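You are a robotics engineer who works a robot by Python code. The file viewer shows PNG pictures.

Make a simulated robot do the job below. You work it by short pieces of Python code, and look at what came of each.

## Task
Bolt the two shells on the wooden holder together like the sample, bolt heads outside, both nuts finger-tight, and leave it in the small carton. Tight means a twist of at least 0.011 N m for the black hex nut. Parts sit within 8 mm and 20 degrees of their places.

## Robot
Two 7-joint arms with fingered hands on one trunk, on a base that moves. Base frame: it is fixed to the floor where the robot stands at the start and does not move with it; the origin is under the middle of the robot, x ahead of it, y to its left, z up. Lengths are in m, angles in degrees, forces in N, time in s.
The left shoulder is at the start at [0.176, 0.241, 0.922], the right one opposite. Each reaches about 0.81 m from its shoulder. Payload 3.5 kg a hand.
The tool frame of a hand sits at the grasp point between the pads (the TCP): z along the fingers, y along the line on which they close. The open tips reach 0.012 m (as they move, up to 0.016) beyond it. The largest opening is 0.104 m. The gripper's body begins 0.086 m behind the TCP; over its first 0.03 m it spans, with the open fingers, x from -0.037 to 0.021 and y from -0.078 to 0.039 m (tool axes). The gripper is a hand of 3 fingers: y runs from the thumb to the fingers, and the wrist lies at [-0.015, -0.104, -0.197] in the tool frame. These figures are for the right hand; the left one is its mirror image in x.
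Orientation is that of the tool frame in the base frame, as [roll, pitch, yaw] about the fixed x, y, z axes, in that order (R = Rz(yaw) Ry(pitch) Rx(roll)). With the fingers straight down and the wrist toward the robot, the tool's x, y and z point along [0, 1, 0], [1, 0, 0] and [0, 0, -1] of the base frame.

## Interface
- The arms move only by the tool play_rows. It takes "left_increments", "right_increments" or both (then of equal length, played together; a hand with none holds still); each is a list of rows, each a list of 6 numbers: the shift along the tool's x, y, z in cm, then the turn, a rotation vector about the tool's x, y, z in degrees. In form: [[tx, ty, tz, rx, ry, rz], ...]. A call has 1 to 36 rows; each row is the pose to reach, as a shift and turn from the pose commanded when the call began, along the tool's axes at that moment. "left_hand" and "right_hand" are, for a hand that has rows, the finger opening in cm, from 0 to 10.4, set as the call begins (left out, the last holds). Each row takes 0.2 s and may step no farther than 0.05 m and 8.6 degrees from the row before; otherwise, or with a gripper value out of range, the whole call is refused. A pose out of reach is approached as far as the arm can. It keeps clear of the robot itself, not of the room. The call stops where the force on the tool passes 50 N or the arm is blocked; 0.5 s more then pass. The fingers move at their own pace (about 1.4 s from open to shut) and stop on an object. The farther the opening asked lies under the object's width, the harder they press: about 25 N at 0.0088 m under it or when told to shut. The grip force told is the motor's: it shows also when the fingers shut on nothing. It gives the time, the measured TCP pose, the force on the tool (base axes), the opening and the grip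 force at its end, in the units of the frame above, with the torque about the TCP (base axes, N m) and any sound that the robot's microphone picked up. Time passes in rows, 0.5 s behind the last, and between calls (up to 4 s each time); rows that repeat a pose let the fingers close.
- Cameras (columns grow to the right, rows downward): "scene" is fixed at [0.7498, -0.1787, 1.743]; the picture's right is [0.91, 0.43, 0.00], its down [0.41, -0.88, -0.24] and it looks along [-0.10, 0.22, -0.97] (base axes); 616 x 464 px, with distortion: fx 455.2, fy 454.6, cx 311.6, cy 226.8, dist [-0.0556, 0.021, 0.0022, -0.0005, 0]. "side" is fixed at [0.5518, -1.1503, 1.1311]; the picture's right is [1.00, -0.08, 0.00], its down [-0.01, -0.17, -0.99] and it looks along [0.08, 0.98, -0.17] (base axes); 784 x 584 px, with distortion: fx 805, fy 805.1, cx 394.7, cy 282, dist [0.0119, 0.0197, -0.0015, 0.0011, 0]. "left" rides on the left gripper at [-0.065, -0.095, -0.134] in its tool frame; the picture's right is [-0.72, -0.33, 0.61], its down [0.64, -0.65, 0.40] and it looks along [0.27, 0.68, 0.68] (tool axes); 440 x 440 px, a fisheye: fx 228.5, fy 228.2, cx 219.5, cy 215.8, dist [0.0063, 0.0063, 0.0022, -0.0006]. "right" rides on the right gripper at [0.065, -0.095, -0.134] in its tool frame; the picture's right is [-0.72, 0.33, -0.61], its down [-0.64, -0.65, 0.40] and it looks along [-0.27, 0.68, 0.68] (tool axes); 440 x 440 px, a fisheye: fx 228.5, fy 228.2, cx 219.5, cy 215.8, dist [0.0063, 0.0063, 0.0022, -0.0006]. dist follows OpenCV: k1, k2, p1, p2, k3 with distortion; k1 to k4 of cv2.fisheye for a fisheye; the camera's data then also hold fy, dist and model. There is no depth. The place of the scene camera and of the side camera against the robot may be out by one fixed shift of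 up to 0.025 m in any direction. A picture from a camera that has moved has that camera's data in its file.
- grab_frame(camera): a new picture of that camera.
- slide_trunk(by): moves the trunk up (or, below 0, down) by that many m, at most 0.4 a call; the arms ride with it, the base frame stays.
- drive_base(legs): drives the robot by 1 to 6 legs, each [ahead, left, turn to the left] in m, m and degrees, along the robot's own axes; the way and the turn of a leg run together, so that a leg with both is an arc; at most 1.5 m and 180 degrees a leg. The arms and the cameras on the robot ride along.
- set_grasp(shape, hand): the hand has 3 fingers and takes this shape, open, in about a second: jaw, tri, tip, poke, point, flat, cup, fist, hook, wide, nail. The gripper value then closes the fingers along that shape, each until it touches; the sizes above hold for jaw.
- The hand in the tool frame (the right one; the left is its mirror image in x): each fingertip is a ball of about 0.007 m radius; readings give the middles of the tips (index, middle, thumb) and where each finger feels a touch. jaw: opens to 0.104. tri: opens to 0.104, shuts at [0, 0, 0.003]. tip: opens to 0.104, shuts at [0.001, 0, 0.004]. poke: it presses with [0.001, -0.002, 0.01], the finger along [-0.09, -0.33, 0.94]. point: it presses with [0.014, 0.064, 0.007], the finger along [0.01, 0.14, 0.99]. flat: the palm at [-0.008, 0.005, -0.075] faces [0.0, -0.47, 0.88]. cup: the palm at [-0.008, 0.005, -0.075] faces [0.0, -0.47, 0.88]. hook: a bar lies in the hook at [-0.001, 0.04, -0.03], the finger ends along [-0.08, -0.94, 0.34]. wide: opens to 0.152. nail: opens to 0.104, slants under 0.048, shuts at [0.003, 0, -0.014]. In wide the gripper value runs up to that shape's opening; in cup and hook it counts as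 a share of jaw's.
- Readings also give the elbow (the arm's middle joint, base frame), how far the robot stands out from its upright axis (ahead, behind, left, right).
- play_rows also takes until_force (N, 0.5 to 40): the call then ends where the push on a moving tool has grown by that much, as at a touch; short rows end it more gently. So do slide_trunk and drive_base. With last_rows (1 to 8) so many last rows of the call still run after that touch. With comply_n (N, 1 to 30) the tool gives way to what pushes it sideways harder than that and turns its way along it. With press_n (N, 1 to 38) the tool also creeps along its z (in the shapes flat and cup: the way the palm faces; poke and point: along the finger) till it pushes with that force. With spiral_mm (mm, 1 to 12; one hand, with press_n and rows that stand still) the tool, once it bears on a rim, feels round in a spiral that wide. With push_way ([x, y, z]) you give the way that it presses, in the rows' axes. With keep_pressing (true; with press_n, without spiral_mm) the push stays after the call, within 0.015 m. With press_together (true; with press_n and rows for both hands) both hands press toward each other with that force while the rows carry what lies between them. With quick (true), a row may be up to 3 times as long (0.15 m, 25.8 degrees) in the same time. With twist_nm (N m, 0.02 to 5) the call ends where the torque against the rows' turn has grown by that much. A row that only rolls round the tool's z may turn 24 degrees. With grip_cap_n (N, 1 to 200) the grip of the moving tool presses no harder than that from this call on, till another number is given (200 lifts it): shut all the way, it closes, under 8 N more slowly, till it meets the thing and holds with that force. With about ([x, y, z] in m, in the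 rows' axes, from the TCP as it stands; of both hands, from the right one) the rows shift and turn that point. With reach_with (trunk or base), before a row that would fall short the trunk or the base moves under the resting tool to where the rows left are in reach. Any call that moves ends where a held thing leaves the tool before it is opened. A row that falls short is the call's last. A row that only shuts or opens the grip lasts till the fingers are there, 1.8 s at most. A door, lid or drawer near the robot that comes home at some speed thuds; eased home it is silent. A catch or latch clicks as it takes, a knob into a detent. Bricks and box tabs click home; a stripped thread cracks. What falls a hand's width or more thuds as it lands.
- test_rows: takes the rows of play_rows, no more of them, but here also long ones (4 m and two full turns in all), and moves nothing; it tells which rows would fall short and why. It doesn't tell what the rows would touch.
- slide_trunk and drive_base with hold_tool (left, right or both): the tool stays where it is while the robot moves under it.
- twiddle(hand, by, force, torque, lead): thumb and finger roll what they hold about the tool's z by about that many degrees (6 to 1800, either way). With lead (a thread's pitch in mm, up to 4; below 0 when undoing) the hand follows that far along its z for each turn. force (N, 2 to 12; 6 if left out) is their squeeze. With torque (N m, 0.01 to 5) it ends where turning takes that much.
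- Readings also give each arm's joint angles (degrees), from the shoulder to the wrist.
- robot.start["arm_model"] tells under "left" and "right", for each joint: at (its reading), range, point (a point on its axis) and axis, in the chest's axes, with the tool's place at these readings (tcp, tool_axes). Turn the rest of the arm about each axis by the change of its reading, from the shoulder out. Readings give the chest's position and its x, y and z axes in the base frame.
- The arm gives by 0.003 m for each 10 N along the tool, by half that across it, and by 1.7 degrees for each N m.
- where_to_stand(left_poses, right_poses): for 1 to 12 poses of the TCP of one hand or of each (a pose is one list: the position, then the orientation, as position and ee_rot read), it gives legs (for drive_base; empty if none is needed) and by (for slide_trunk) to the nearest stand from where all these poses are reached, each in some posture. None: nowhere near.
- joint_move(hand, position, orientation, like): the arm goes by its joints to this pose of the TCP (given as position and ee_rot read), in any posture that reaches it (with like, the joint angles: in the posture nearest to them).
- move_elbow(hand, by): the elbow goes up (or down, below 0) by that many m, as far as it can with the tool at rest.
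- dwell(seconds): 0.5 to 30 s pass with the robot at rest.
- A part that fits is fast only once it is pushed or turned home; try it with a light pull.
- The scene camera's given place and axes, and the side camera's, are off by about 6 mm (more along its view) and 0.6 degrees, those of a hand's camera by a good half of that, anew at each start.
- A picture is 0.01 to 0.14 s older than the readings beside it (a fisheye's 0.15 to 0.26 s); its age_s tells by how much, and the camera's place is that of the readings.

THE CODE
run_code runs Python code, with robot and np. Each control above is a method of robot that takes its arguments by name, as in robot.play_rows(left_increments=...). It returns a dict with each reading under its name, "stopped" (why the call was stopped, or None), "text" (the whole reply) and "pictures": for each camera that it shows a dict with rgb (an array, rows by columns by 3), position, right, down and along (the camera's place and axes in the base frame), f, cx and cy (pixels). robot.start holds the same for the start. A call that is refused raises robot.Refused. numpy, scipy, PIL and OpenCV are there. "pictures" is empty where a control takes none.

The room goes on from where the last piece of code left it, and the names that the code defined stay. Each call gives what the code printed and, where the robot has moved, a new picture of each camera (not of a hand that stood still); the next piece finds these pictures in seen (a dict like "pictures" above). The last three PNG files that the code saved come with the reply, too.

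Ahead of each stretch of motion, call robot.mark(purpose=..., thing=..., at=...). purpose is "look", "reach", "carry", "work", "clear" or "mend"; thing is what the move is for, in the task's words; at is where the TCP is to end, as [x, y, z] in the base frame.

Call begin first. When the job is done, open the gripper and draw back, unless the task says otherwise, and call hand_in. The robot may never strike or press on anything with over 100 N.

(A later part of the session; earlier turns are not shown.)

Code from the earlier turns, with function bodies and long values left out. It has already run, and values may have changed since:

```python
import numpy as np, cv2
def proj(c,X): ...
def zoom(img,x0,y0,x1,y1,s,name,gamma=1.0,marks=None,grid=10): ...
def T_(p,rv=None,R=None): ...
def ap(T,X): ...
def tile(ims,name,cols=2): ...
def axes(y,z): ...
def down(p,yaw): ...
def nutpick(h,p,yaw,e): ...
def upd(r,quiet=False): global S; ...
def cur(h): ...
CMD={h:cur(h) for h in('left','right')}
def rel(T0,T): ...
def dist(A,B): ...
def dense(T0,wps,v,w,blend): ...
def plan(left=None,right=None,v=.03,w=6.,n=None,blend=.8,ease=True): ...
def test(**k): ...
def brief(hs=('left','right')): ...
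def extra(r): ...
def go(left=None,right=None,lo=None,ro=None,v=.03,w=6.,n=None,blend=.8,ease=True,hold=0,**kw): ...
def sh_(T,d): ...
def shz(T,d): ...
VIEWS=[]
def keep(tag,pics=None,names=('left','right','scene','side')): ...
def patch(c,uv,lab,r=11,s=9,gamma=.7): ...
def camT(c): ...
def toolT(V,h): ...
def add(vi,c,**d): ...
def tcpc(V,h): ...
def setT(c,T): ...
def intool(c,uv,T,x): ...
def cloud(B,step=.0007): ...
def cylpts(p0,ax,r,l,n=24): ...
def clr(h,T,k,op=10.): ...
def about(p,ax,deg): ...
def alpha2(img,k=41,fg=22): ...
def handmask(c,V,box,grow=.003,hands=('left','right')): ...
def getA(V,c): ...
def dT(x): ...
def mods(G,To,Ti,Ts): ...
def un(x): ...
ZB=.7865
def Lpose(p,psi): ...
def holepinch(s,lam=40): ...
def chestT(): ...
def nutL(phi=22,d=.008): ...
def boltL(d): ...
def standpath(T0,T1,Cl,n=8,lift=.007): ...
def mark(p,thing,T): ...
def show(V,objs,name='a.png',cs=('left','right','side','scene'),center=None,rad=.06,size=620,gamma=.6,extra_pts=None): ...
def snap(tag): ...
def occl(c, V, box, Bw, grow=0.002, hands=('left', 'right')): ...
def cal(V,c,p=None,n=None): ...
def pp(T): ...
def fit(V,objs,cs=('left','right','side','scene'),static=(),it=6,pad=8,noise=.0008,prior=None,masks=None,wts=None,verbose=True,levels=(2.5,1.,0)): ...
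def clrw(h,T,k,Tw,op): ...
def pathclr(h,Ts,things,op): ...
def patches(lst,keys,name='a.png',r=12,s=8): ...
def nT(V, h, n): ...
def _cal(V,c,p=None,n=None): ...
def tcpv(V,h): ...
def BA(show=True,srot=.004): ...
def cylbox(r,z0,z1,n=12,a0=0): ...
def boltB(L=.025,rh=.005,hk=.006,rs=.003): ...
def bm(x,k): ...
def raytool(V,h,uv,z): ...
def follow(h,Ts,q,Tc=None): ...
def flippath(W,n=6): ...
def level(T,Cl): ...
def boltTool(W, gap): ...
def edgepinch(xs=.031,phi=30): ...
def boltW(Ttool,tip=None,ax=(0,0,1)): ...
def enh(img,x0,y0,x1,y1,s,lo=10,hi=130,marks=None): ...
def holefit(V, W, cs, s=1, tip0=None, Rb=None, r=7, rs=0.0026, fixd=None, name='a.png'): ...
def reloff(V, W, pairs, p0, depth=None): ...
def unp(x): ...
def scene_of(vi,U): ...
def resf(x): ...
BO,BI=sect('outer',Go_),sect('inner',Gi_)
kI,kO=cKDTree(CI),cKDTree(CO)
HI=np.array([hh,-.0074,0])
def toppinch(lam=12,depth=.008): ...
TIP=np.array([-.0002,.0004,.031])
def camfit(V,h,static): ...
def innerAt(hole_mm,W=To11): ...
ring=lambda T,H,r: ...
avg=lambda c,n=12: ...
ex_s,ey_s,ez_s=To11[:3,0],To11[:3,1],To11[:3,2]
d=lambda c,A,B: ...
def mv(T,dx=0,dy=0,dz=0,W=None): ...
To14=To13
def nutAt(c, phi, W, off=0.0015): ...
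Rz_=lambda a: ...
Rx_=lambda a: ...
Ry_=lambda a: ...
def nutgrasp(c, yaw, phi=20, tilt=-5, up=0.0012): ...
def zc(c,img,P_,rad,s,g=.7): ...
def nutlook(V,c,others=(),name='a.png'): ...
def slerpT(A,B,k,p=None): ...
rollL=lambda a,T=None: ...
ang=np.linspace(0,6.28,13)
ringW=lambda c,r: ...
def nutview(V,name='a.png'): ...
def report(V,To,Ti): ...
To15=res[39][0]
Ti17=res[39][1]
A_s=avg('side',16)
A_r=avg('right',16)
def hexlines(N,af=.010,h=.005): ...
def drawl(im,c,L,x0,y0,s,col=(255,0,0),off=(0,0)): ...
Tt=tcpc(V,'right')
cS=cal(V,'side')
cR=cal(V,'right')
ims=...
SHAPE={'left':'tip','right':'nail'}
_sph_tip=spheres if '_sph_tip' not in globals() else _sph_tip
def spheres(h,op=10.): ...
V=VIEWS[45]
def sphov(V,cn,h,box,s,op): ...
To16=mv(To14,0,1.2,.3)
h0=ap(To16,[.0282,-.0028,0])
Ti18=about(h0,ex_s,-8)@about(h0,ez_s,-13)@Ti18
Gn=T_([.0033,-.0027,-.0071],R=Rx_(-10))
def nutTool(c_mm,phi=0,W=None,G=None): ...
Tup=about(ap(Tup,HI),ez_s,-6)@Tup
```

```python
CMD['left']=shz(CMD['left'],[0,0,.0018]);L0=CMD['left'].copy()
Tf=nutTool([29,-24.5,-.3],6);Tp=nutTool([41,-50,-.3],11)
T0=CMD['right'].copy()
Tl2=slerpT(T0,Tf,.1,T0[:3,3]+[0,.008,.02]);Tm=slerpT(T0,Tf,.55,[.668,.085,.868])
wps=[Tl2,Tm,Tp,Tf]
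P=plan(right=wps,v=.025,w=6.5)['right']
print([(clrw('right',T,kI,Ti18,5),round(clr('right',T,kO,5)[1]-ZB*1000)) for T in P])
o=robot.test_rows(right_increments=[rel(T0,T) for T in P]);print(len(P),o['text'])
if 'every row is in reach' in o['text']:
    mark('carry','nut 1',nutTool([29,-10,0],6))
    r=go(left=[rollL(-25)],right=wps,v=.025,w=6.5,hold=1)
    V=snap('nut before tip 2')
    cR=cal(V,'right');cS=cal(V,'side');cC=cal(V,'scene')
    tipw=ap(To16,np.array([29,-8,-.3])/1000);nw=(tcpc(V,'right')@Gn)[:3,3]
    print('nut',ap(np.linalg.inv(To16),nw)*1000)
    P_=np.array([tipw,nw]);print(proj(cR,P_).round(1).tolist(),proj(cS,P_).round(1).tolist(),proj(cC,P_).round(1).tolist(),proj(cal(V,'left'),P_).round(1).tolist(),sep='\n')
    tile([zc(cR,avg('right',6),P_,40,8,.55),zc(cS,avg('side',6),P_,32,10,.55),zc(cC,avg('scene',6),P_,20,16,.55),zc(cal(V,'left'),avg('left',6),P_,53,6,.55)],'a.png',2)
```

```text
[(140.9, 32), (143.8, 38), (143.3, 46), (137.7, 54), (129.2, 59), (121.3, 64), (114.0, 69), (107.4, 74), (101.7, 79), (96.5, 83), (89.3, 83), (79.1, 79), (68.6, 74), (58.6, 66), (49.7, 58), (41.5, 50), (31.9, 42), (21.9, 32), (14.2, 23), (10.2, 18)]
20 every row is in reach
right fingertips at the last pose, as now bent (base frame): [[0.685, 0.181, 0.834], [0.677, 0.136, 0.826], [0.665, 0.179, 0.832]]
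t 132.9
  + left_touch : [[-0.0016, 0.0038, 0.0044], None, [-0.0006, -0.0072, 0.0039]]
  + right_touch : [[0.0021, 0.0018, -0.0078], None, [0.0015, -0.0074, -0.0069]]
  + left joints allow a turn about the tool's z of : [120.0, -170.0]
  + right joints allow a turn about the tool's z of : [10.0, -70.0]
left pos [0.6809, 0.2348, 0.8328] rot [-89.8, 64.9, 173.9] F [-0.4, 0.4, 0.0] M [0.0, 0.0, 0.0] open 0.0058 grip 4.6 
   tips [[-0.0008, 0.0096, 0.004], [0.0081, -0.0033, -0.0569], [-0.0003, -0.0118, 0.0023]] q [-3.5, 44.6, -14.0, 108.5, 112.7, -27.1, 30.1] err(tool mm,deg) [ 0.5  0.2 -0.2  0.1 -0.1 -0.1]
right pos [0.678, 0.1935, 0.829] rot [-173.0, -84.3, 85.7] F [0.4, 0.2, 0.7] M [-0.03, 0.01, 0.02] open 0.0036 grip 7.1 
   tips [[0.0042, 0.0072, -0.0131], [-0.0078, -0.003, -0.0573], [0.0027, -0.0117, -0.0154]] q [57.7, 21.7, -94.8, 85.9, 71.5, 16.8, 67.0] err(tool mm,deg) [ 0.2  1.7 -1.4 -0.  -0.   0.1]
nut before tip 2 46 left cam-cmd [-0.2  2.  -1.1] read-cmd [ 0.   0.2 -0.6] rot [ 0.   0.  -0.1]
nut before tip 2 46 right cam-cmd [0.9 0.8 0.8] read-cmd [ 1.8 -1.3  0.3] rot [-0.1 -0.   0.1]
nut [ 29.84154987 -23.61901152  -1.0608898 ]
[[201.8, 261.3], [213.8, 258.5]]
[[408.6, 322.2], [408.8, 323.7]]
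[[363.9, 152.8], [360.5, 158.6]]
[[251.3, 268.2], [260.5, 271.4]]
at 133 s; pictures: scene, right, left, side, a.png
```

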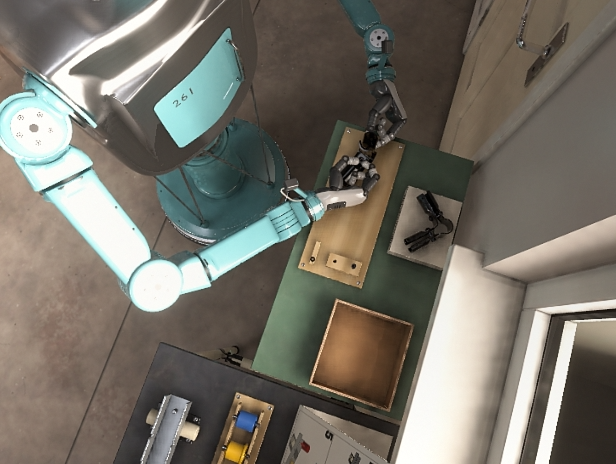

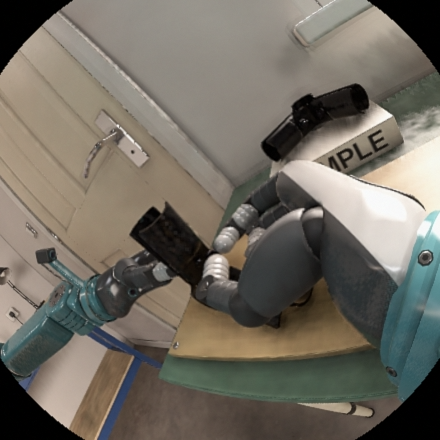

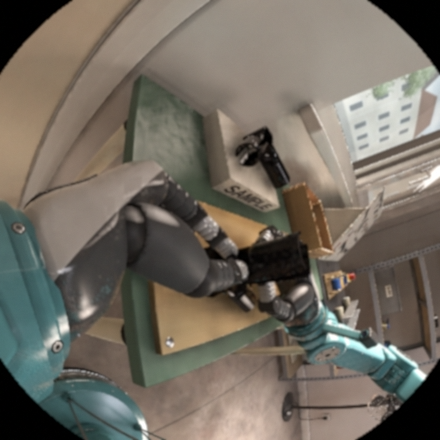

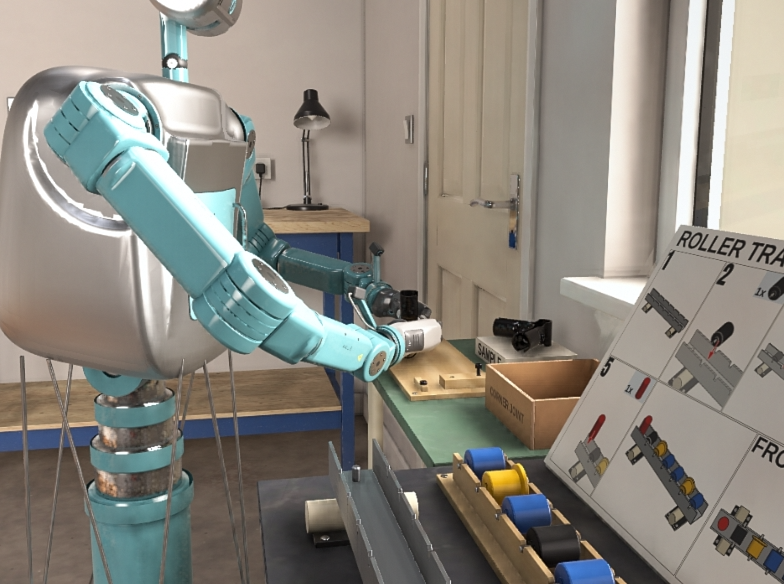

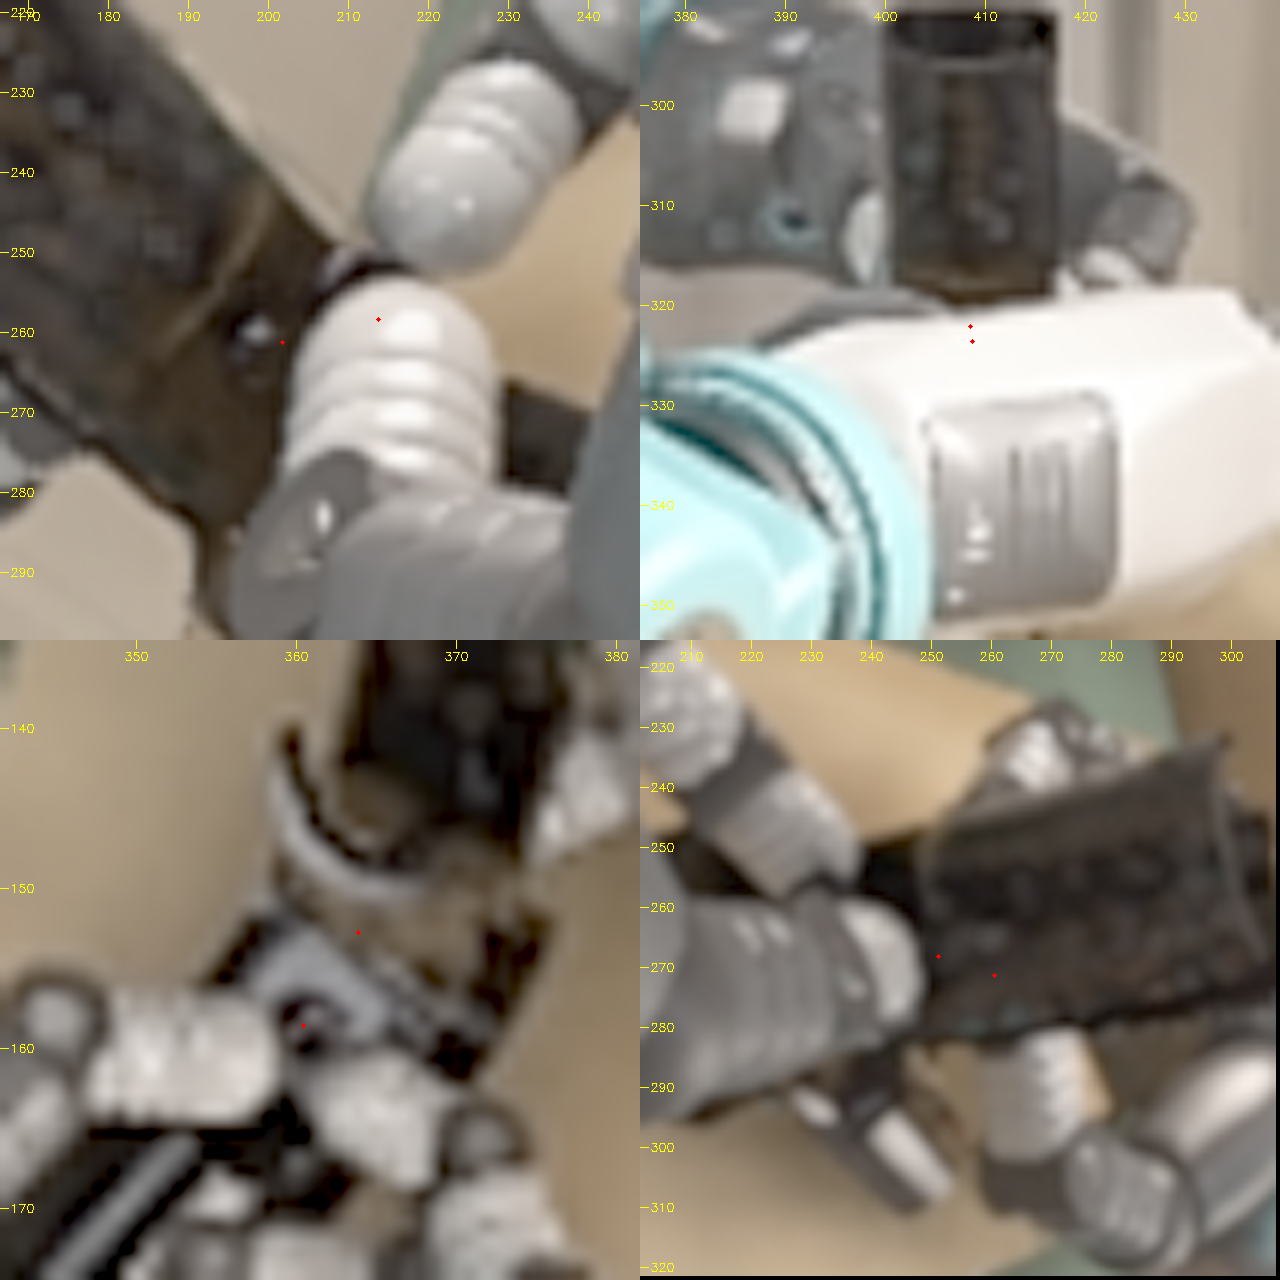

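```python
A_r=avg('right',16)
J=np.array([(proj(cR,tipw+To16[:3,i]*.001)-proj(cR,tipw))[0] for i in range(3)]).T;print(J.round(2))
im=enh(A_r,186,244,226,274,24,5,130);im2=im.copy()
drawl(im2,cR,hexlines(tcpc(V,'right')@Gn),186,244,24)
ringN=lambda d,r:ap(To16,(ap(np.linalg.inv(To16),nw)*1000+[0,d,0]+np.c_[r*np.cos(ang),0*ang,r*np.sin(ang)])/1000)
drawl(im2,cR,[ringN(19.5,3),ringN(23.5,3)],186,244,24,(0,255,0))
A_c=avg('scene',12)
im3=enh(A_c,350,146,374,168,30,5,200);drawl(im3,cC,hexlines(tcpc(V,'right')@Gn),350,146,30)
tile([im,im2,enh(A_c,350,146,374,168,30,5,200),im3],'a.png',2)
```

```text
[[-0.91 -0.73 -0.6 ]
 [-0.77  0.07  1.05]]
at 133 s; pictures: a.png
```

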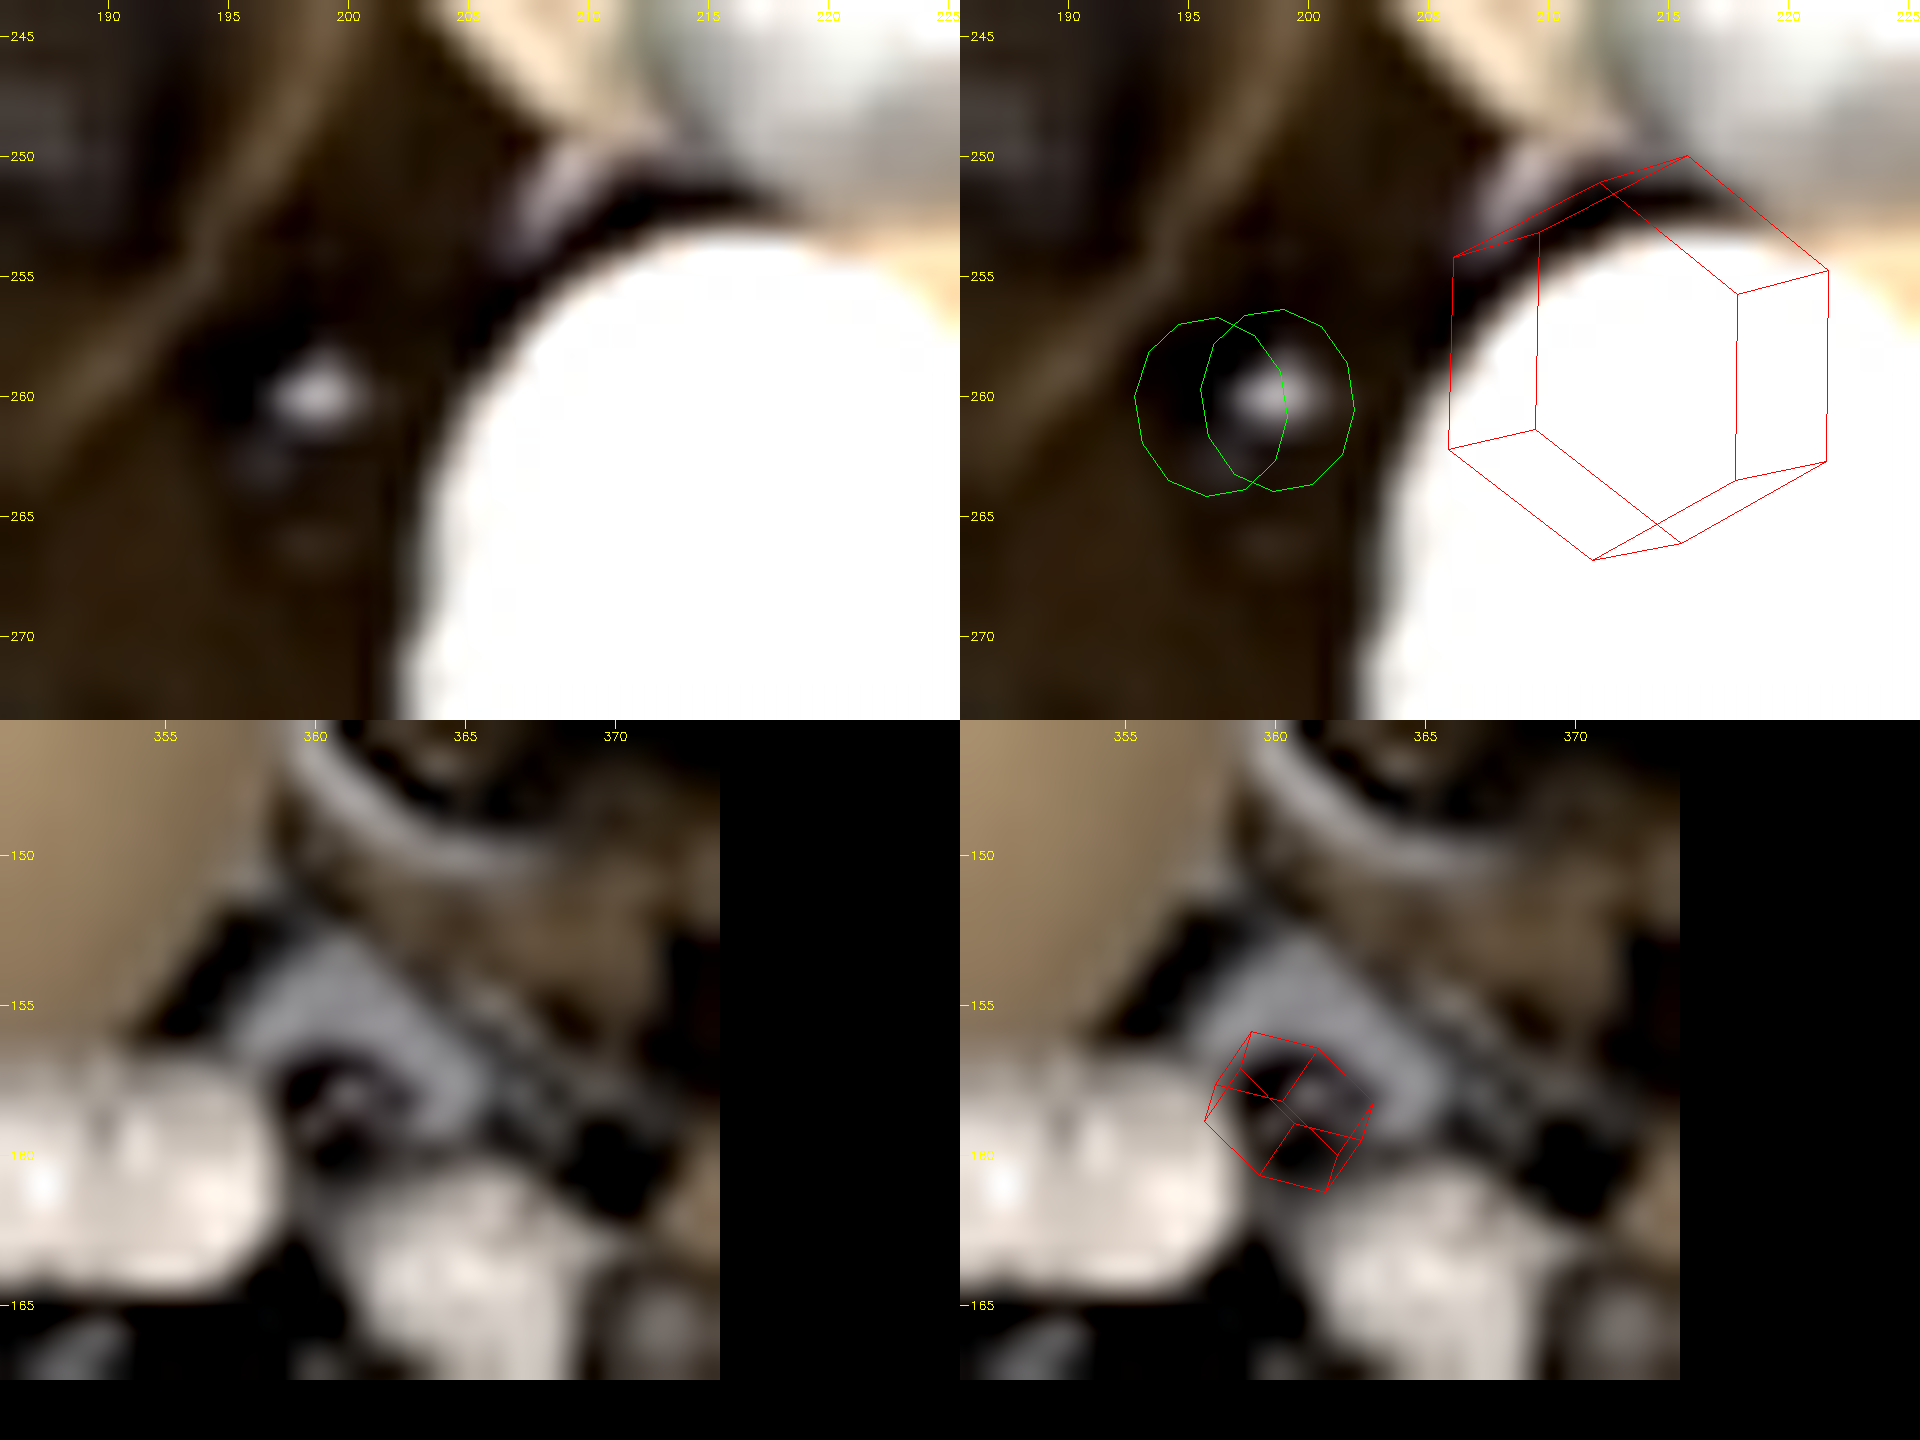

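```python
T0=CMD['right'].copy()
ys=[3,7,11,13.5,14.8,15.5,16.2,16.9,17.6,18.3,19,19.7]
seq=[mv(T0,-.6*min(1,y/11),y,2.0*min(1,y/11),To16) for y in ys]
mark('carry','nut 1',seq[-1])
r=upd(robot.play_rows(right_increments=[rel(T0,T) for T in seq+[seq[-1]]*2],until_force=2),True);print(r['stopped']);extra(r)
CMD['right']=seq[-1] if not r['stopped'] else cur('right');brief()
V=snap('nut on tip 2')
def handsrel(V):
    W=np.linalg.inv(To16)
    for nm,fn in(('cam',lambda h:tcpc(V,h)),('read',lambda h:toolT(V,h))):
        a=ap(W,ap(fn('left'),TIP))*1000;b=ap(W,(fn('right')@Gn)[:3,3])*1000;print(nm,'tip',a.round(1),'nut',b.round(1),'tip-nut',(a-b).round(1))
handsrel(VIEWS[46]);handsrel(V)
def nutview(V,name='a.png'):
    tile([enh(avg('right',8),180,228,240,288,11,5,170),zoom(avg('scene',6),340,125,395,180,12,None,.55),zoom(avg('left',6),200,225,300,325,6,None,.55),zoom(avg('side',6),375,285,445,365,8,None,.55)],name,2)
nutview(V)
```

```text
stopped in row 7 (right hand): the force on the tool changed by as much as was asked; the commanded pose now lies on the row's line, as far along as the tool got
  + left_touch : [[-0.0005, 0.0043, 0.0029], None, [-0.0011, -0.0064, 0.0032]]
  + right_touch : [[0.0034, 0.0013, -0.0073], None, [0.0018, -0.0076, -0.0073]]
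  + right joints allow a turn about the tool's z of : [150.0, -60.0]
  + stopped in row 7 (right hand) : the force on the tool changed by as much as was asked; the commanded pose now lies on the row's line, as far along as the tool got
STOPPED: stopped in row 7 (right hand): the force on the tool changed by as much as was asked; the commanded pose now lies on the row's line, as far along as the tool got
left pos [0.6814, 0.2356, 0.8321] rot [-89.8, 64.9, 173.9] F [-1.2, 0.0, 0.2] M [0.02, 0.01, -0.03] open 0.0088 grip 4.7 
   tips [[-0.0008, 0.0096, 0.004], [0.0081, -0.0033, -0.0569], [-0.001, -0.0114, 0.0031]] q [-3.6, 44.6, -13.9, 108.5, 112.7, -27.2, 30.0] err(tool mm,deg) [ 1.   0.9 -1.1  0.1 -0.1 -0.1]
right pos [0.6785, 0.2092, 0.8278] rot [-172.6, -84.2, 85.3] F [0.8, 0.3, -1.3] M [0.0, -0.02, -0.01] open 0.0034 grip 7.0 
   tips [[0.0042, 0.0071, -0.0144], [-0.0078, -0.003, -0.0573], [0.0036, -0.0117, -0.0141]] q [56.0, 19.4, -92.8, 84.6, 72.3, 15.3, 64.4] err(tool mm,deg) [ 0.  0.  0.  0. -0.  0.]
nut on tip 2 47 left cam-cmd [-0.3  2.2 -1.4] read-cmd [ 0.5  1.  -1.3] rot [ 0.   0.  -0.1]
nut on tip 2 47 right cam-cmd [-1.3  0.8 -0.2] read-cmd [0. 0. 0.] rot [-0.   0.   0.1]
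cam tip [28.5 -6.3 -1.9] nut [ 29.8 -23.6  -1.1] tip-nut [-1.3 17.3 -0.9]
read tip [29.1 -8.1 -2.3] nut [ 29.3 -25.5  -2.3] tip-nut [-0.3 17.4 -0.1]
cam tip [28.2 -6.1 -1.8] nut [27.9 -9.3  0.6] tip-nut [ 0.3  3.2 -2.5]
read tip [28.4 -7.2 -2.7] nut [28.1 -9.9 -0.8] tip-nut [ 0.3  2.7 -2. ]
at 135 s; pictures: scene, right, left, side, a.png
```

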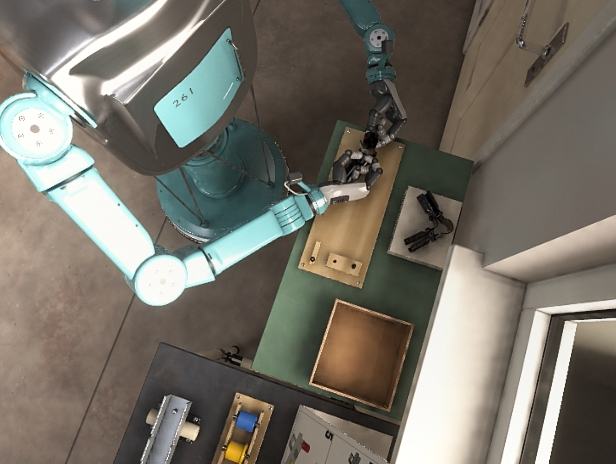

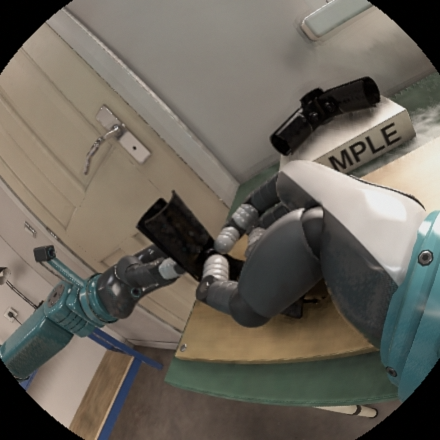

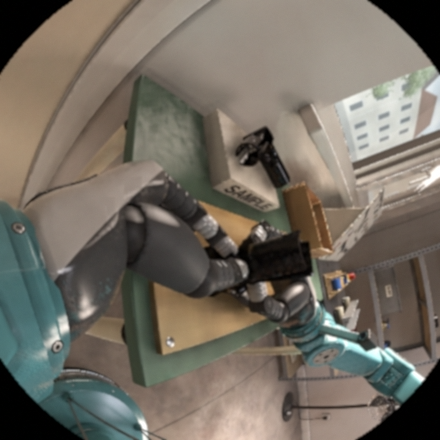

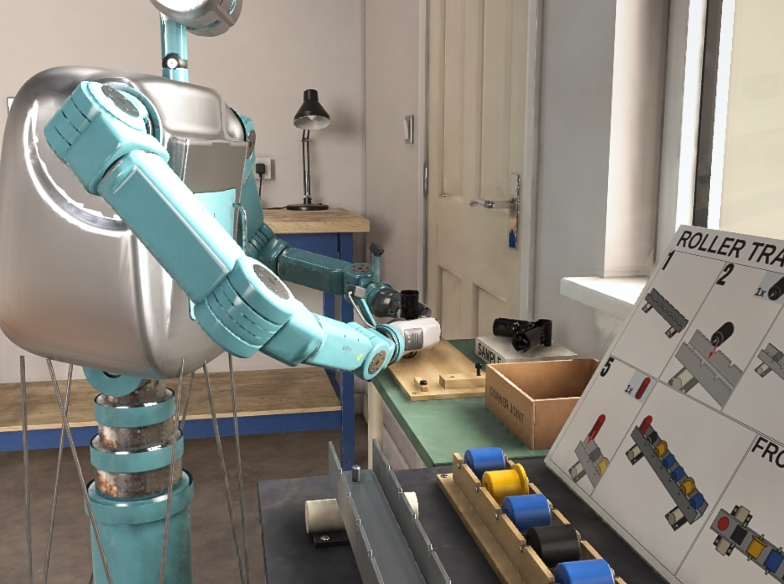

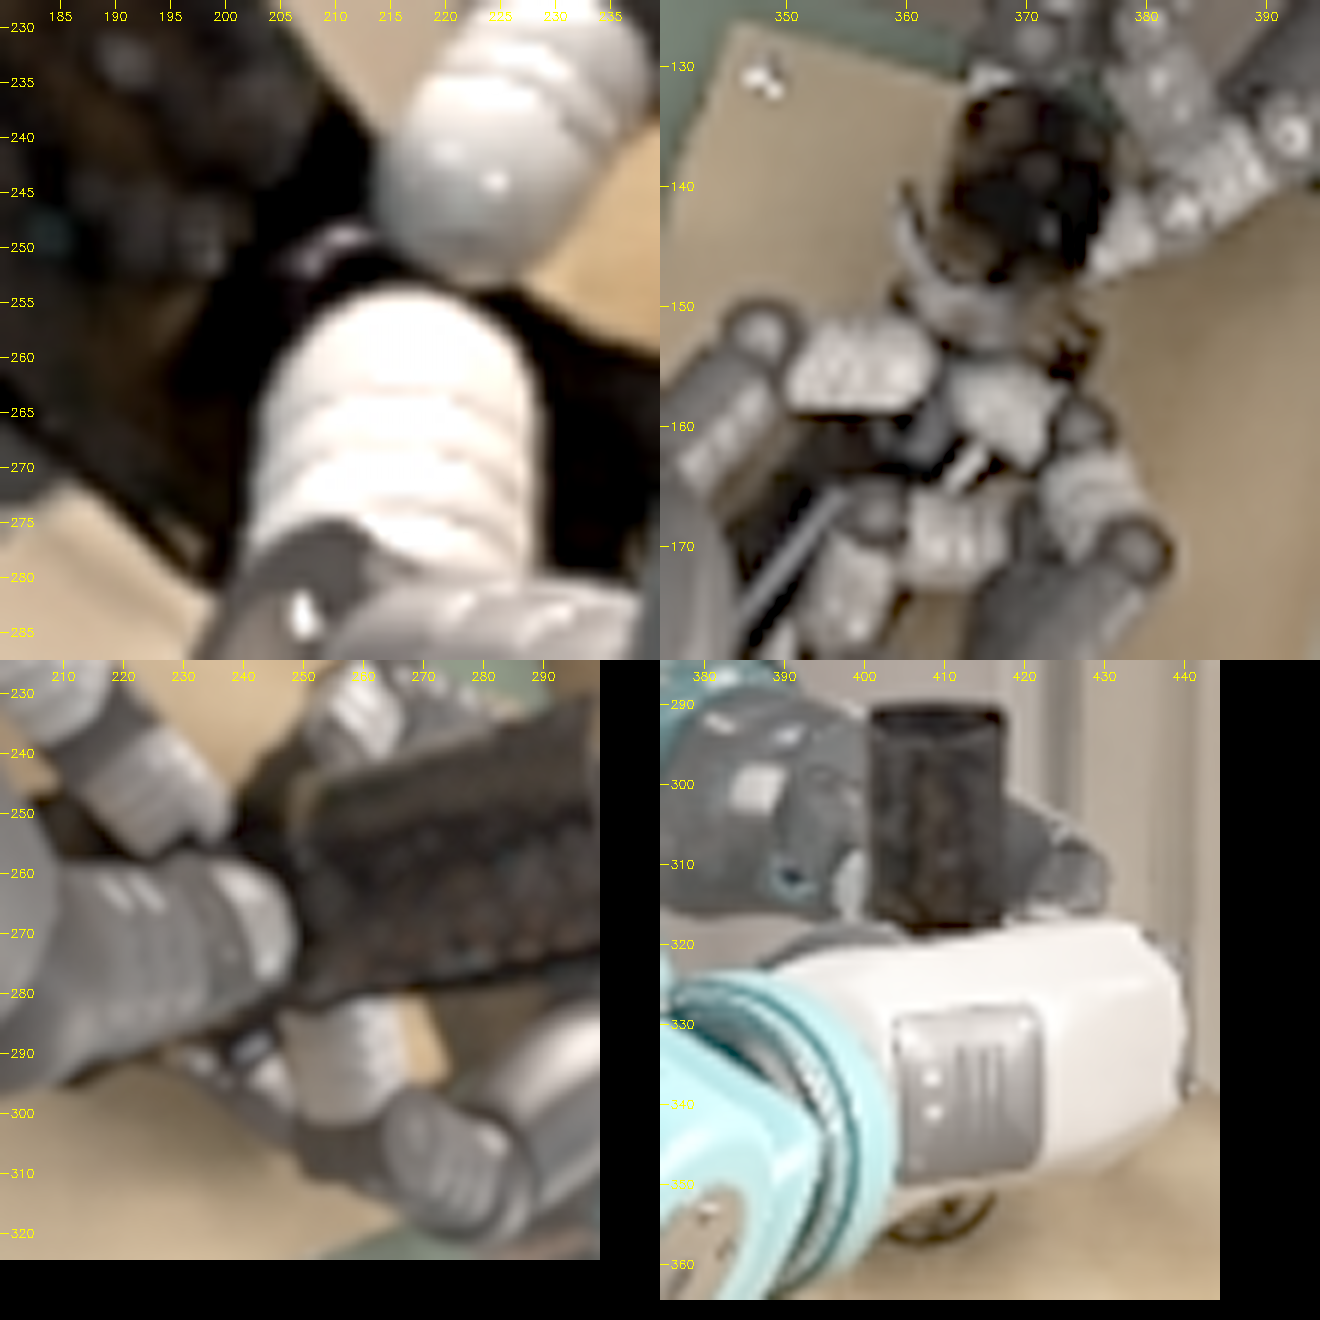

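```python
r=upd(robot.dwell(seconds=1.0),True);extra(r);brief()
A_r=avg('right',12)
tile([enh(VIEWS[46]['right']['rgb'],190,238,226,270,22,0,110),enh(A_r,190,238,226,270,22,0,110)],'a.png')
show(VIEWS[47],[ap(To16,BO),ap(Ti18,BI)],'b.png',rad=.07)
```

```text
+ left_mean force : [-0.76, 0.01, -0.12]
  + left_touch : [[-0.0012, 0.0043, 0.0029], None, [-0.0012, -0.0062, 0.0031]]
  + right_mean force : [0.45, -0.05, -0.92]
  + right_touch : [[0.0026, 0.002, -0.0072], None, [0.0017, -0.0073, -0.0063]]
left pos [0.6815, 0.2356, 0.8322] rot [-89.8, 64.9, 173.9] F [-1.6, -0.3, -0.5] M [0.03, -0.02, -0.02] open 0.0088 grip 4.3 
   tips [[-0.0008, 0.0096, 0.004], [0.0081, -0.0033, -0.0569], [-0.001, -0.0114, 0.0031]] q [-3.6, 44.6, -13.9, 108.5, 112.7, -27.2, 30.0] err(tool mm,deg) [ 0.8  0.9 -1.1  0.1 -0.1 -0.1]
right pos [0.6784, 0.2091, 0.8277] rot [-172.6, -84.2, 85.3] F [0.5, 0.3, -1.4] M [-0.02, 0.03, -0.01] open 0.0034 grip 7.1 
   tips [[0.0042, 0.0071, -0.0144], [-0.0078, -0.003, -0.0573], [0.0036, -0.0117, -0.0141]] q [56.0, 19.4, -92.8, 84.6, 72.3, 15.3, 64.4] err(tool mm,deg) [-0.1 -0.1 -0.1  0.  -0.   0. ]
at 136 s; pictures: scene, side, a.png, b.png
```

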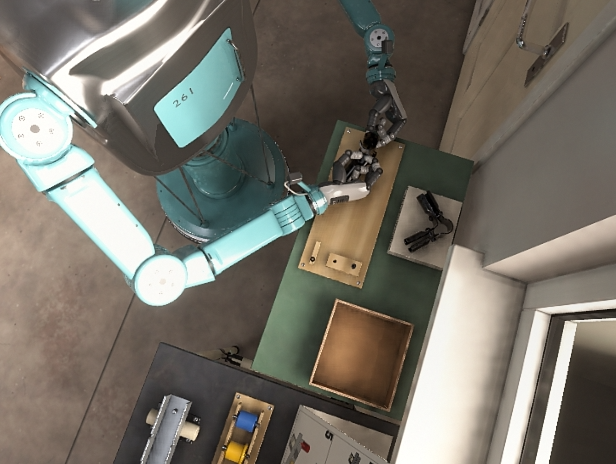

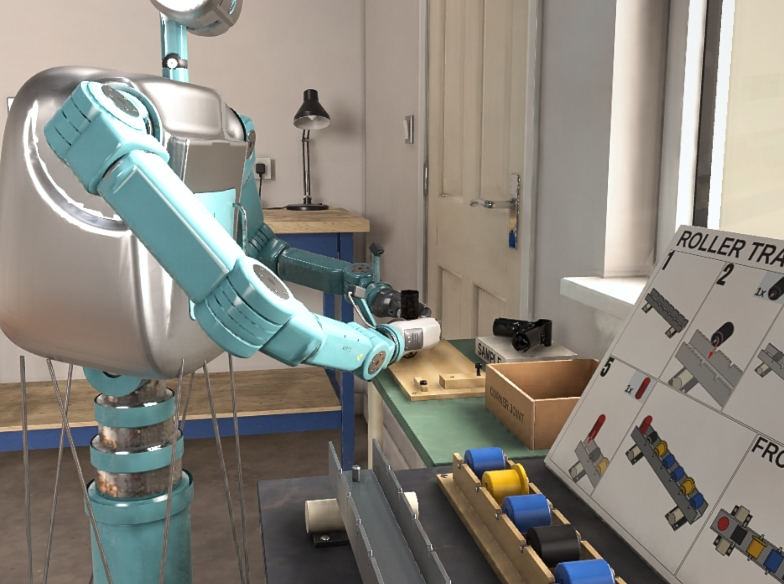

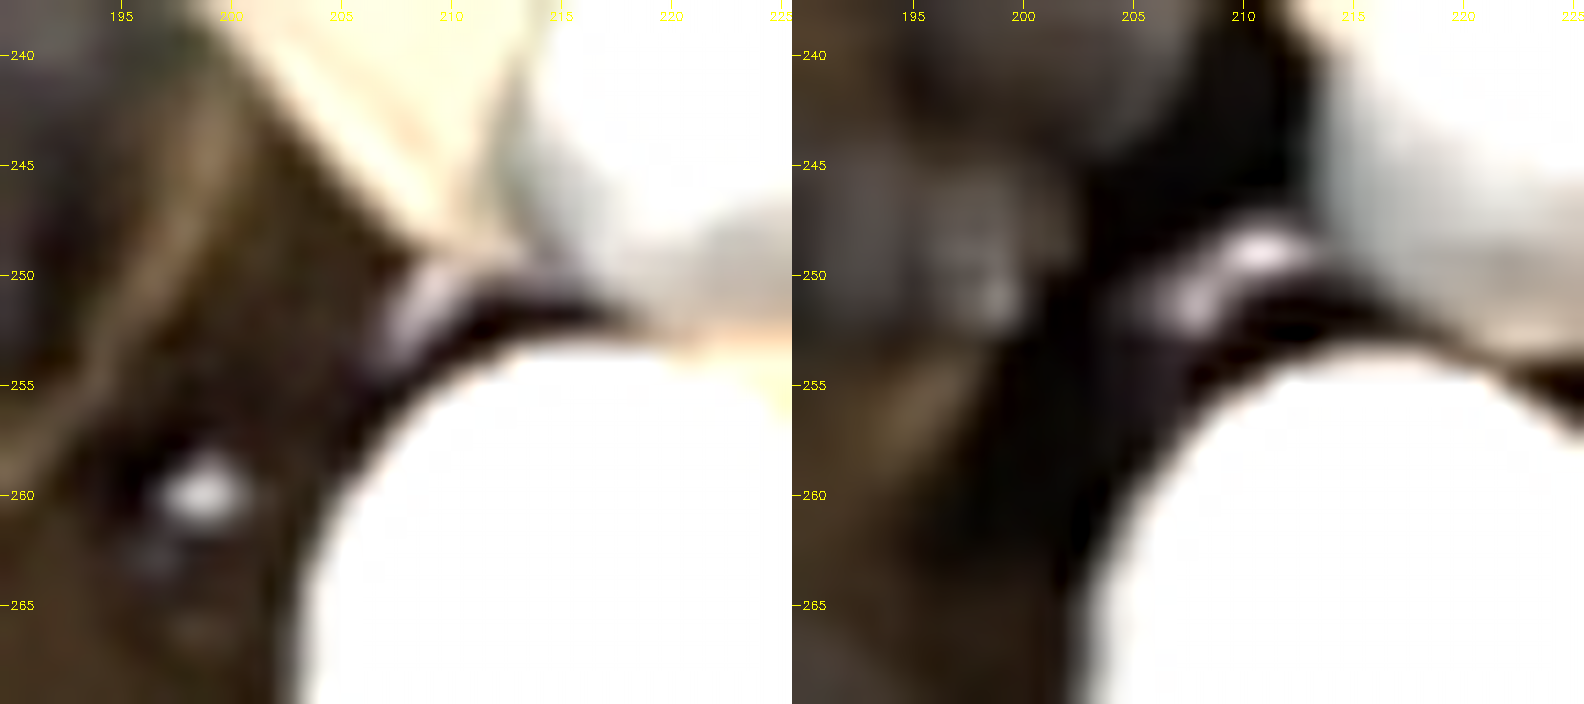

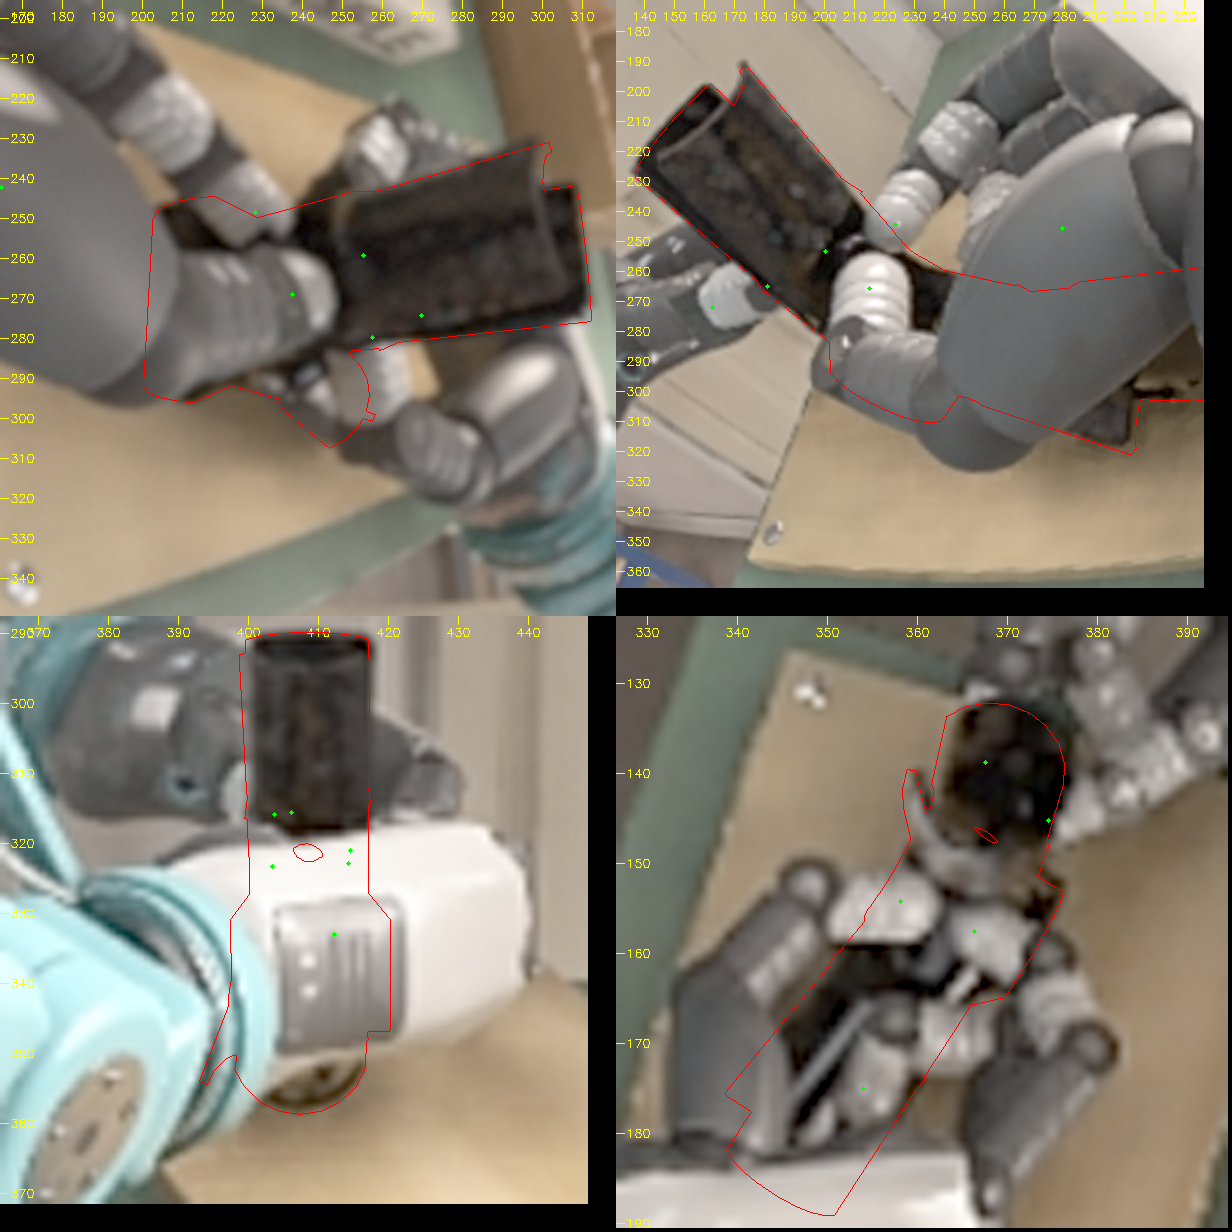

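```python
seq=[shz(rollL(a),[0,0,.0012*k/5]) for k,a in enumerate([-21,-14,-6,1,5],1)]
TR=mv(CMD['right'],-.4,.3,-.8,To16)
mark('work','bolt 1 and nut 1',seq[-1])
r=upd(robot.play_rows(left_increments=[rel(CMD['left'],T) for T in seq+[seq[-1]]*3],right_increments=[rel(CMD['right'],TR)]*8),True);CMD['left']=seq[-1];CMD['right']=TR;print(r['stopped']);extra(r);brief()
V=snap('roll 2');handsrel(V)
nutview(V)
```

```text
None
  + left_mean force : [-0.35, 0.15, -0.25]
  + left_touch : [[-0.0025, 0.0041, 0.0033], None, [-0.0016, -0.0055, 0.0023]]
  + right_mean force : [0.41, -0.42, -0.74]
  + right_touch : [[0.0028, 0.0039, -0.0074], None, [0.0016, -0.0074, -0.0071]]
  + left joints allow a turn about the tool's z of : [90.0, -200.0]
  + right joints allow a turn about the tool's z of : [150.0, -60.0]
left pos [0.6813, 0.2351, 0.8326] rot [87.3, 85.1, -9.0] F [-0.6, 1.6, -0.2] M [0.01, 0.03, -0.02] open 0.009 grip 4.0 
   tips [[-0.0008, 0.0101, 0.0037], [0.0081, -0.0033, -0.0569], [-0.0022, -0.0112, 0.0028]] q [-4.5, 21.8, 1.5, 97.4, 122.5, -47.1, -16.5] err(tool mm,deg) [ 0.8  0.3 -1.7  0.1 -0.2 -0.1]
right pos [0.6784, 0.209, 0.8277] rot [-172.6, -84.2, 85.3] F [0.7, 0.6, -0.5] M [0.02, 0.0, -0.02] open 0.0038 grip 6.5 
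   tips [[0.0042, 0.0078, -0.0142], [-0.0078, -0.003, -0.0573], [0.0028, -0.0117, -0.0152]] q [56.0, 19.4, -92.8, 84.6, 72.3, 15.3, 64.4] err(tool mm,deg) [ 0.2 -1.  -0.4  0.  -0.   0. ]
roll 2 48 left cam-cmd [-0.8  2.6 -0.3] read-cmd [ 0.5  1.7 -0.8] rot [ 0.  -0.2 -0.1]
roll 2 48 right cam-cmd [-2.2  0.3  0.2] read-cmd [-0.9 -0.4  0.3] rot [-0.   0.   0.1]
cam tip [29.7 -7.  -1.2] nut [27.9 -9.5  0.7] tip-nut [ 1.8  2.6 -1.9]
read tip [29.2 -7.7 -2.6] nut [ 28.  -10.1  -0.7] tip-nut [ 1.2  2.4 -1.9]
at 138 s; pictures: scene, left, side, a.png
```

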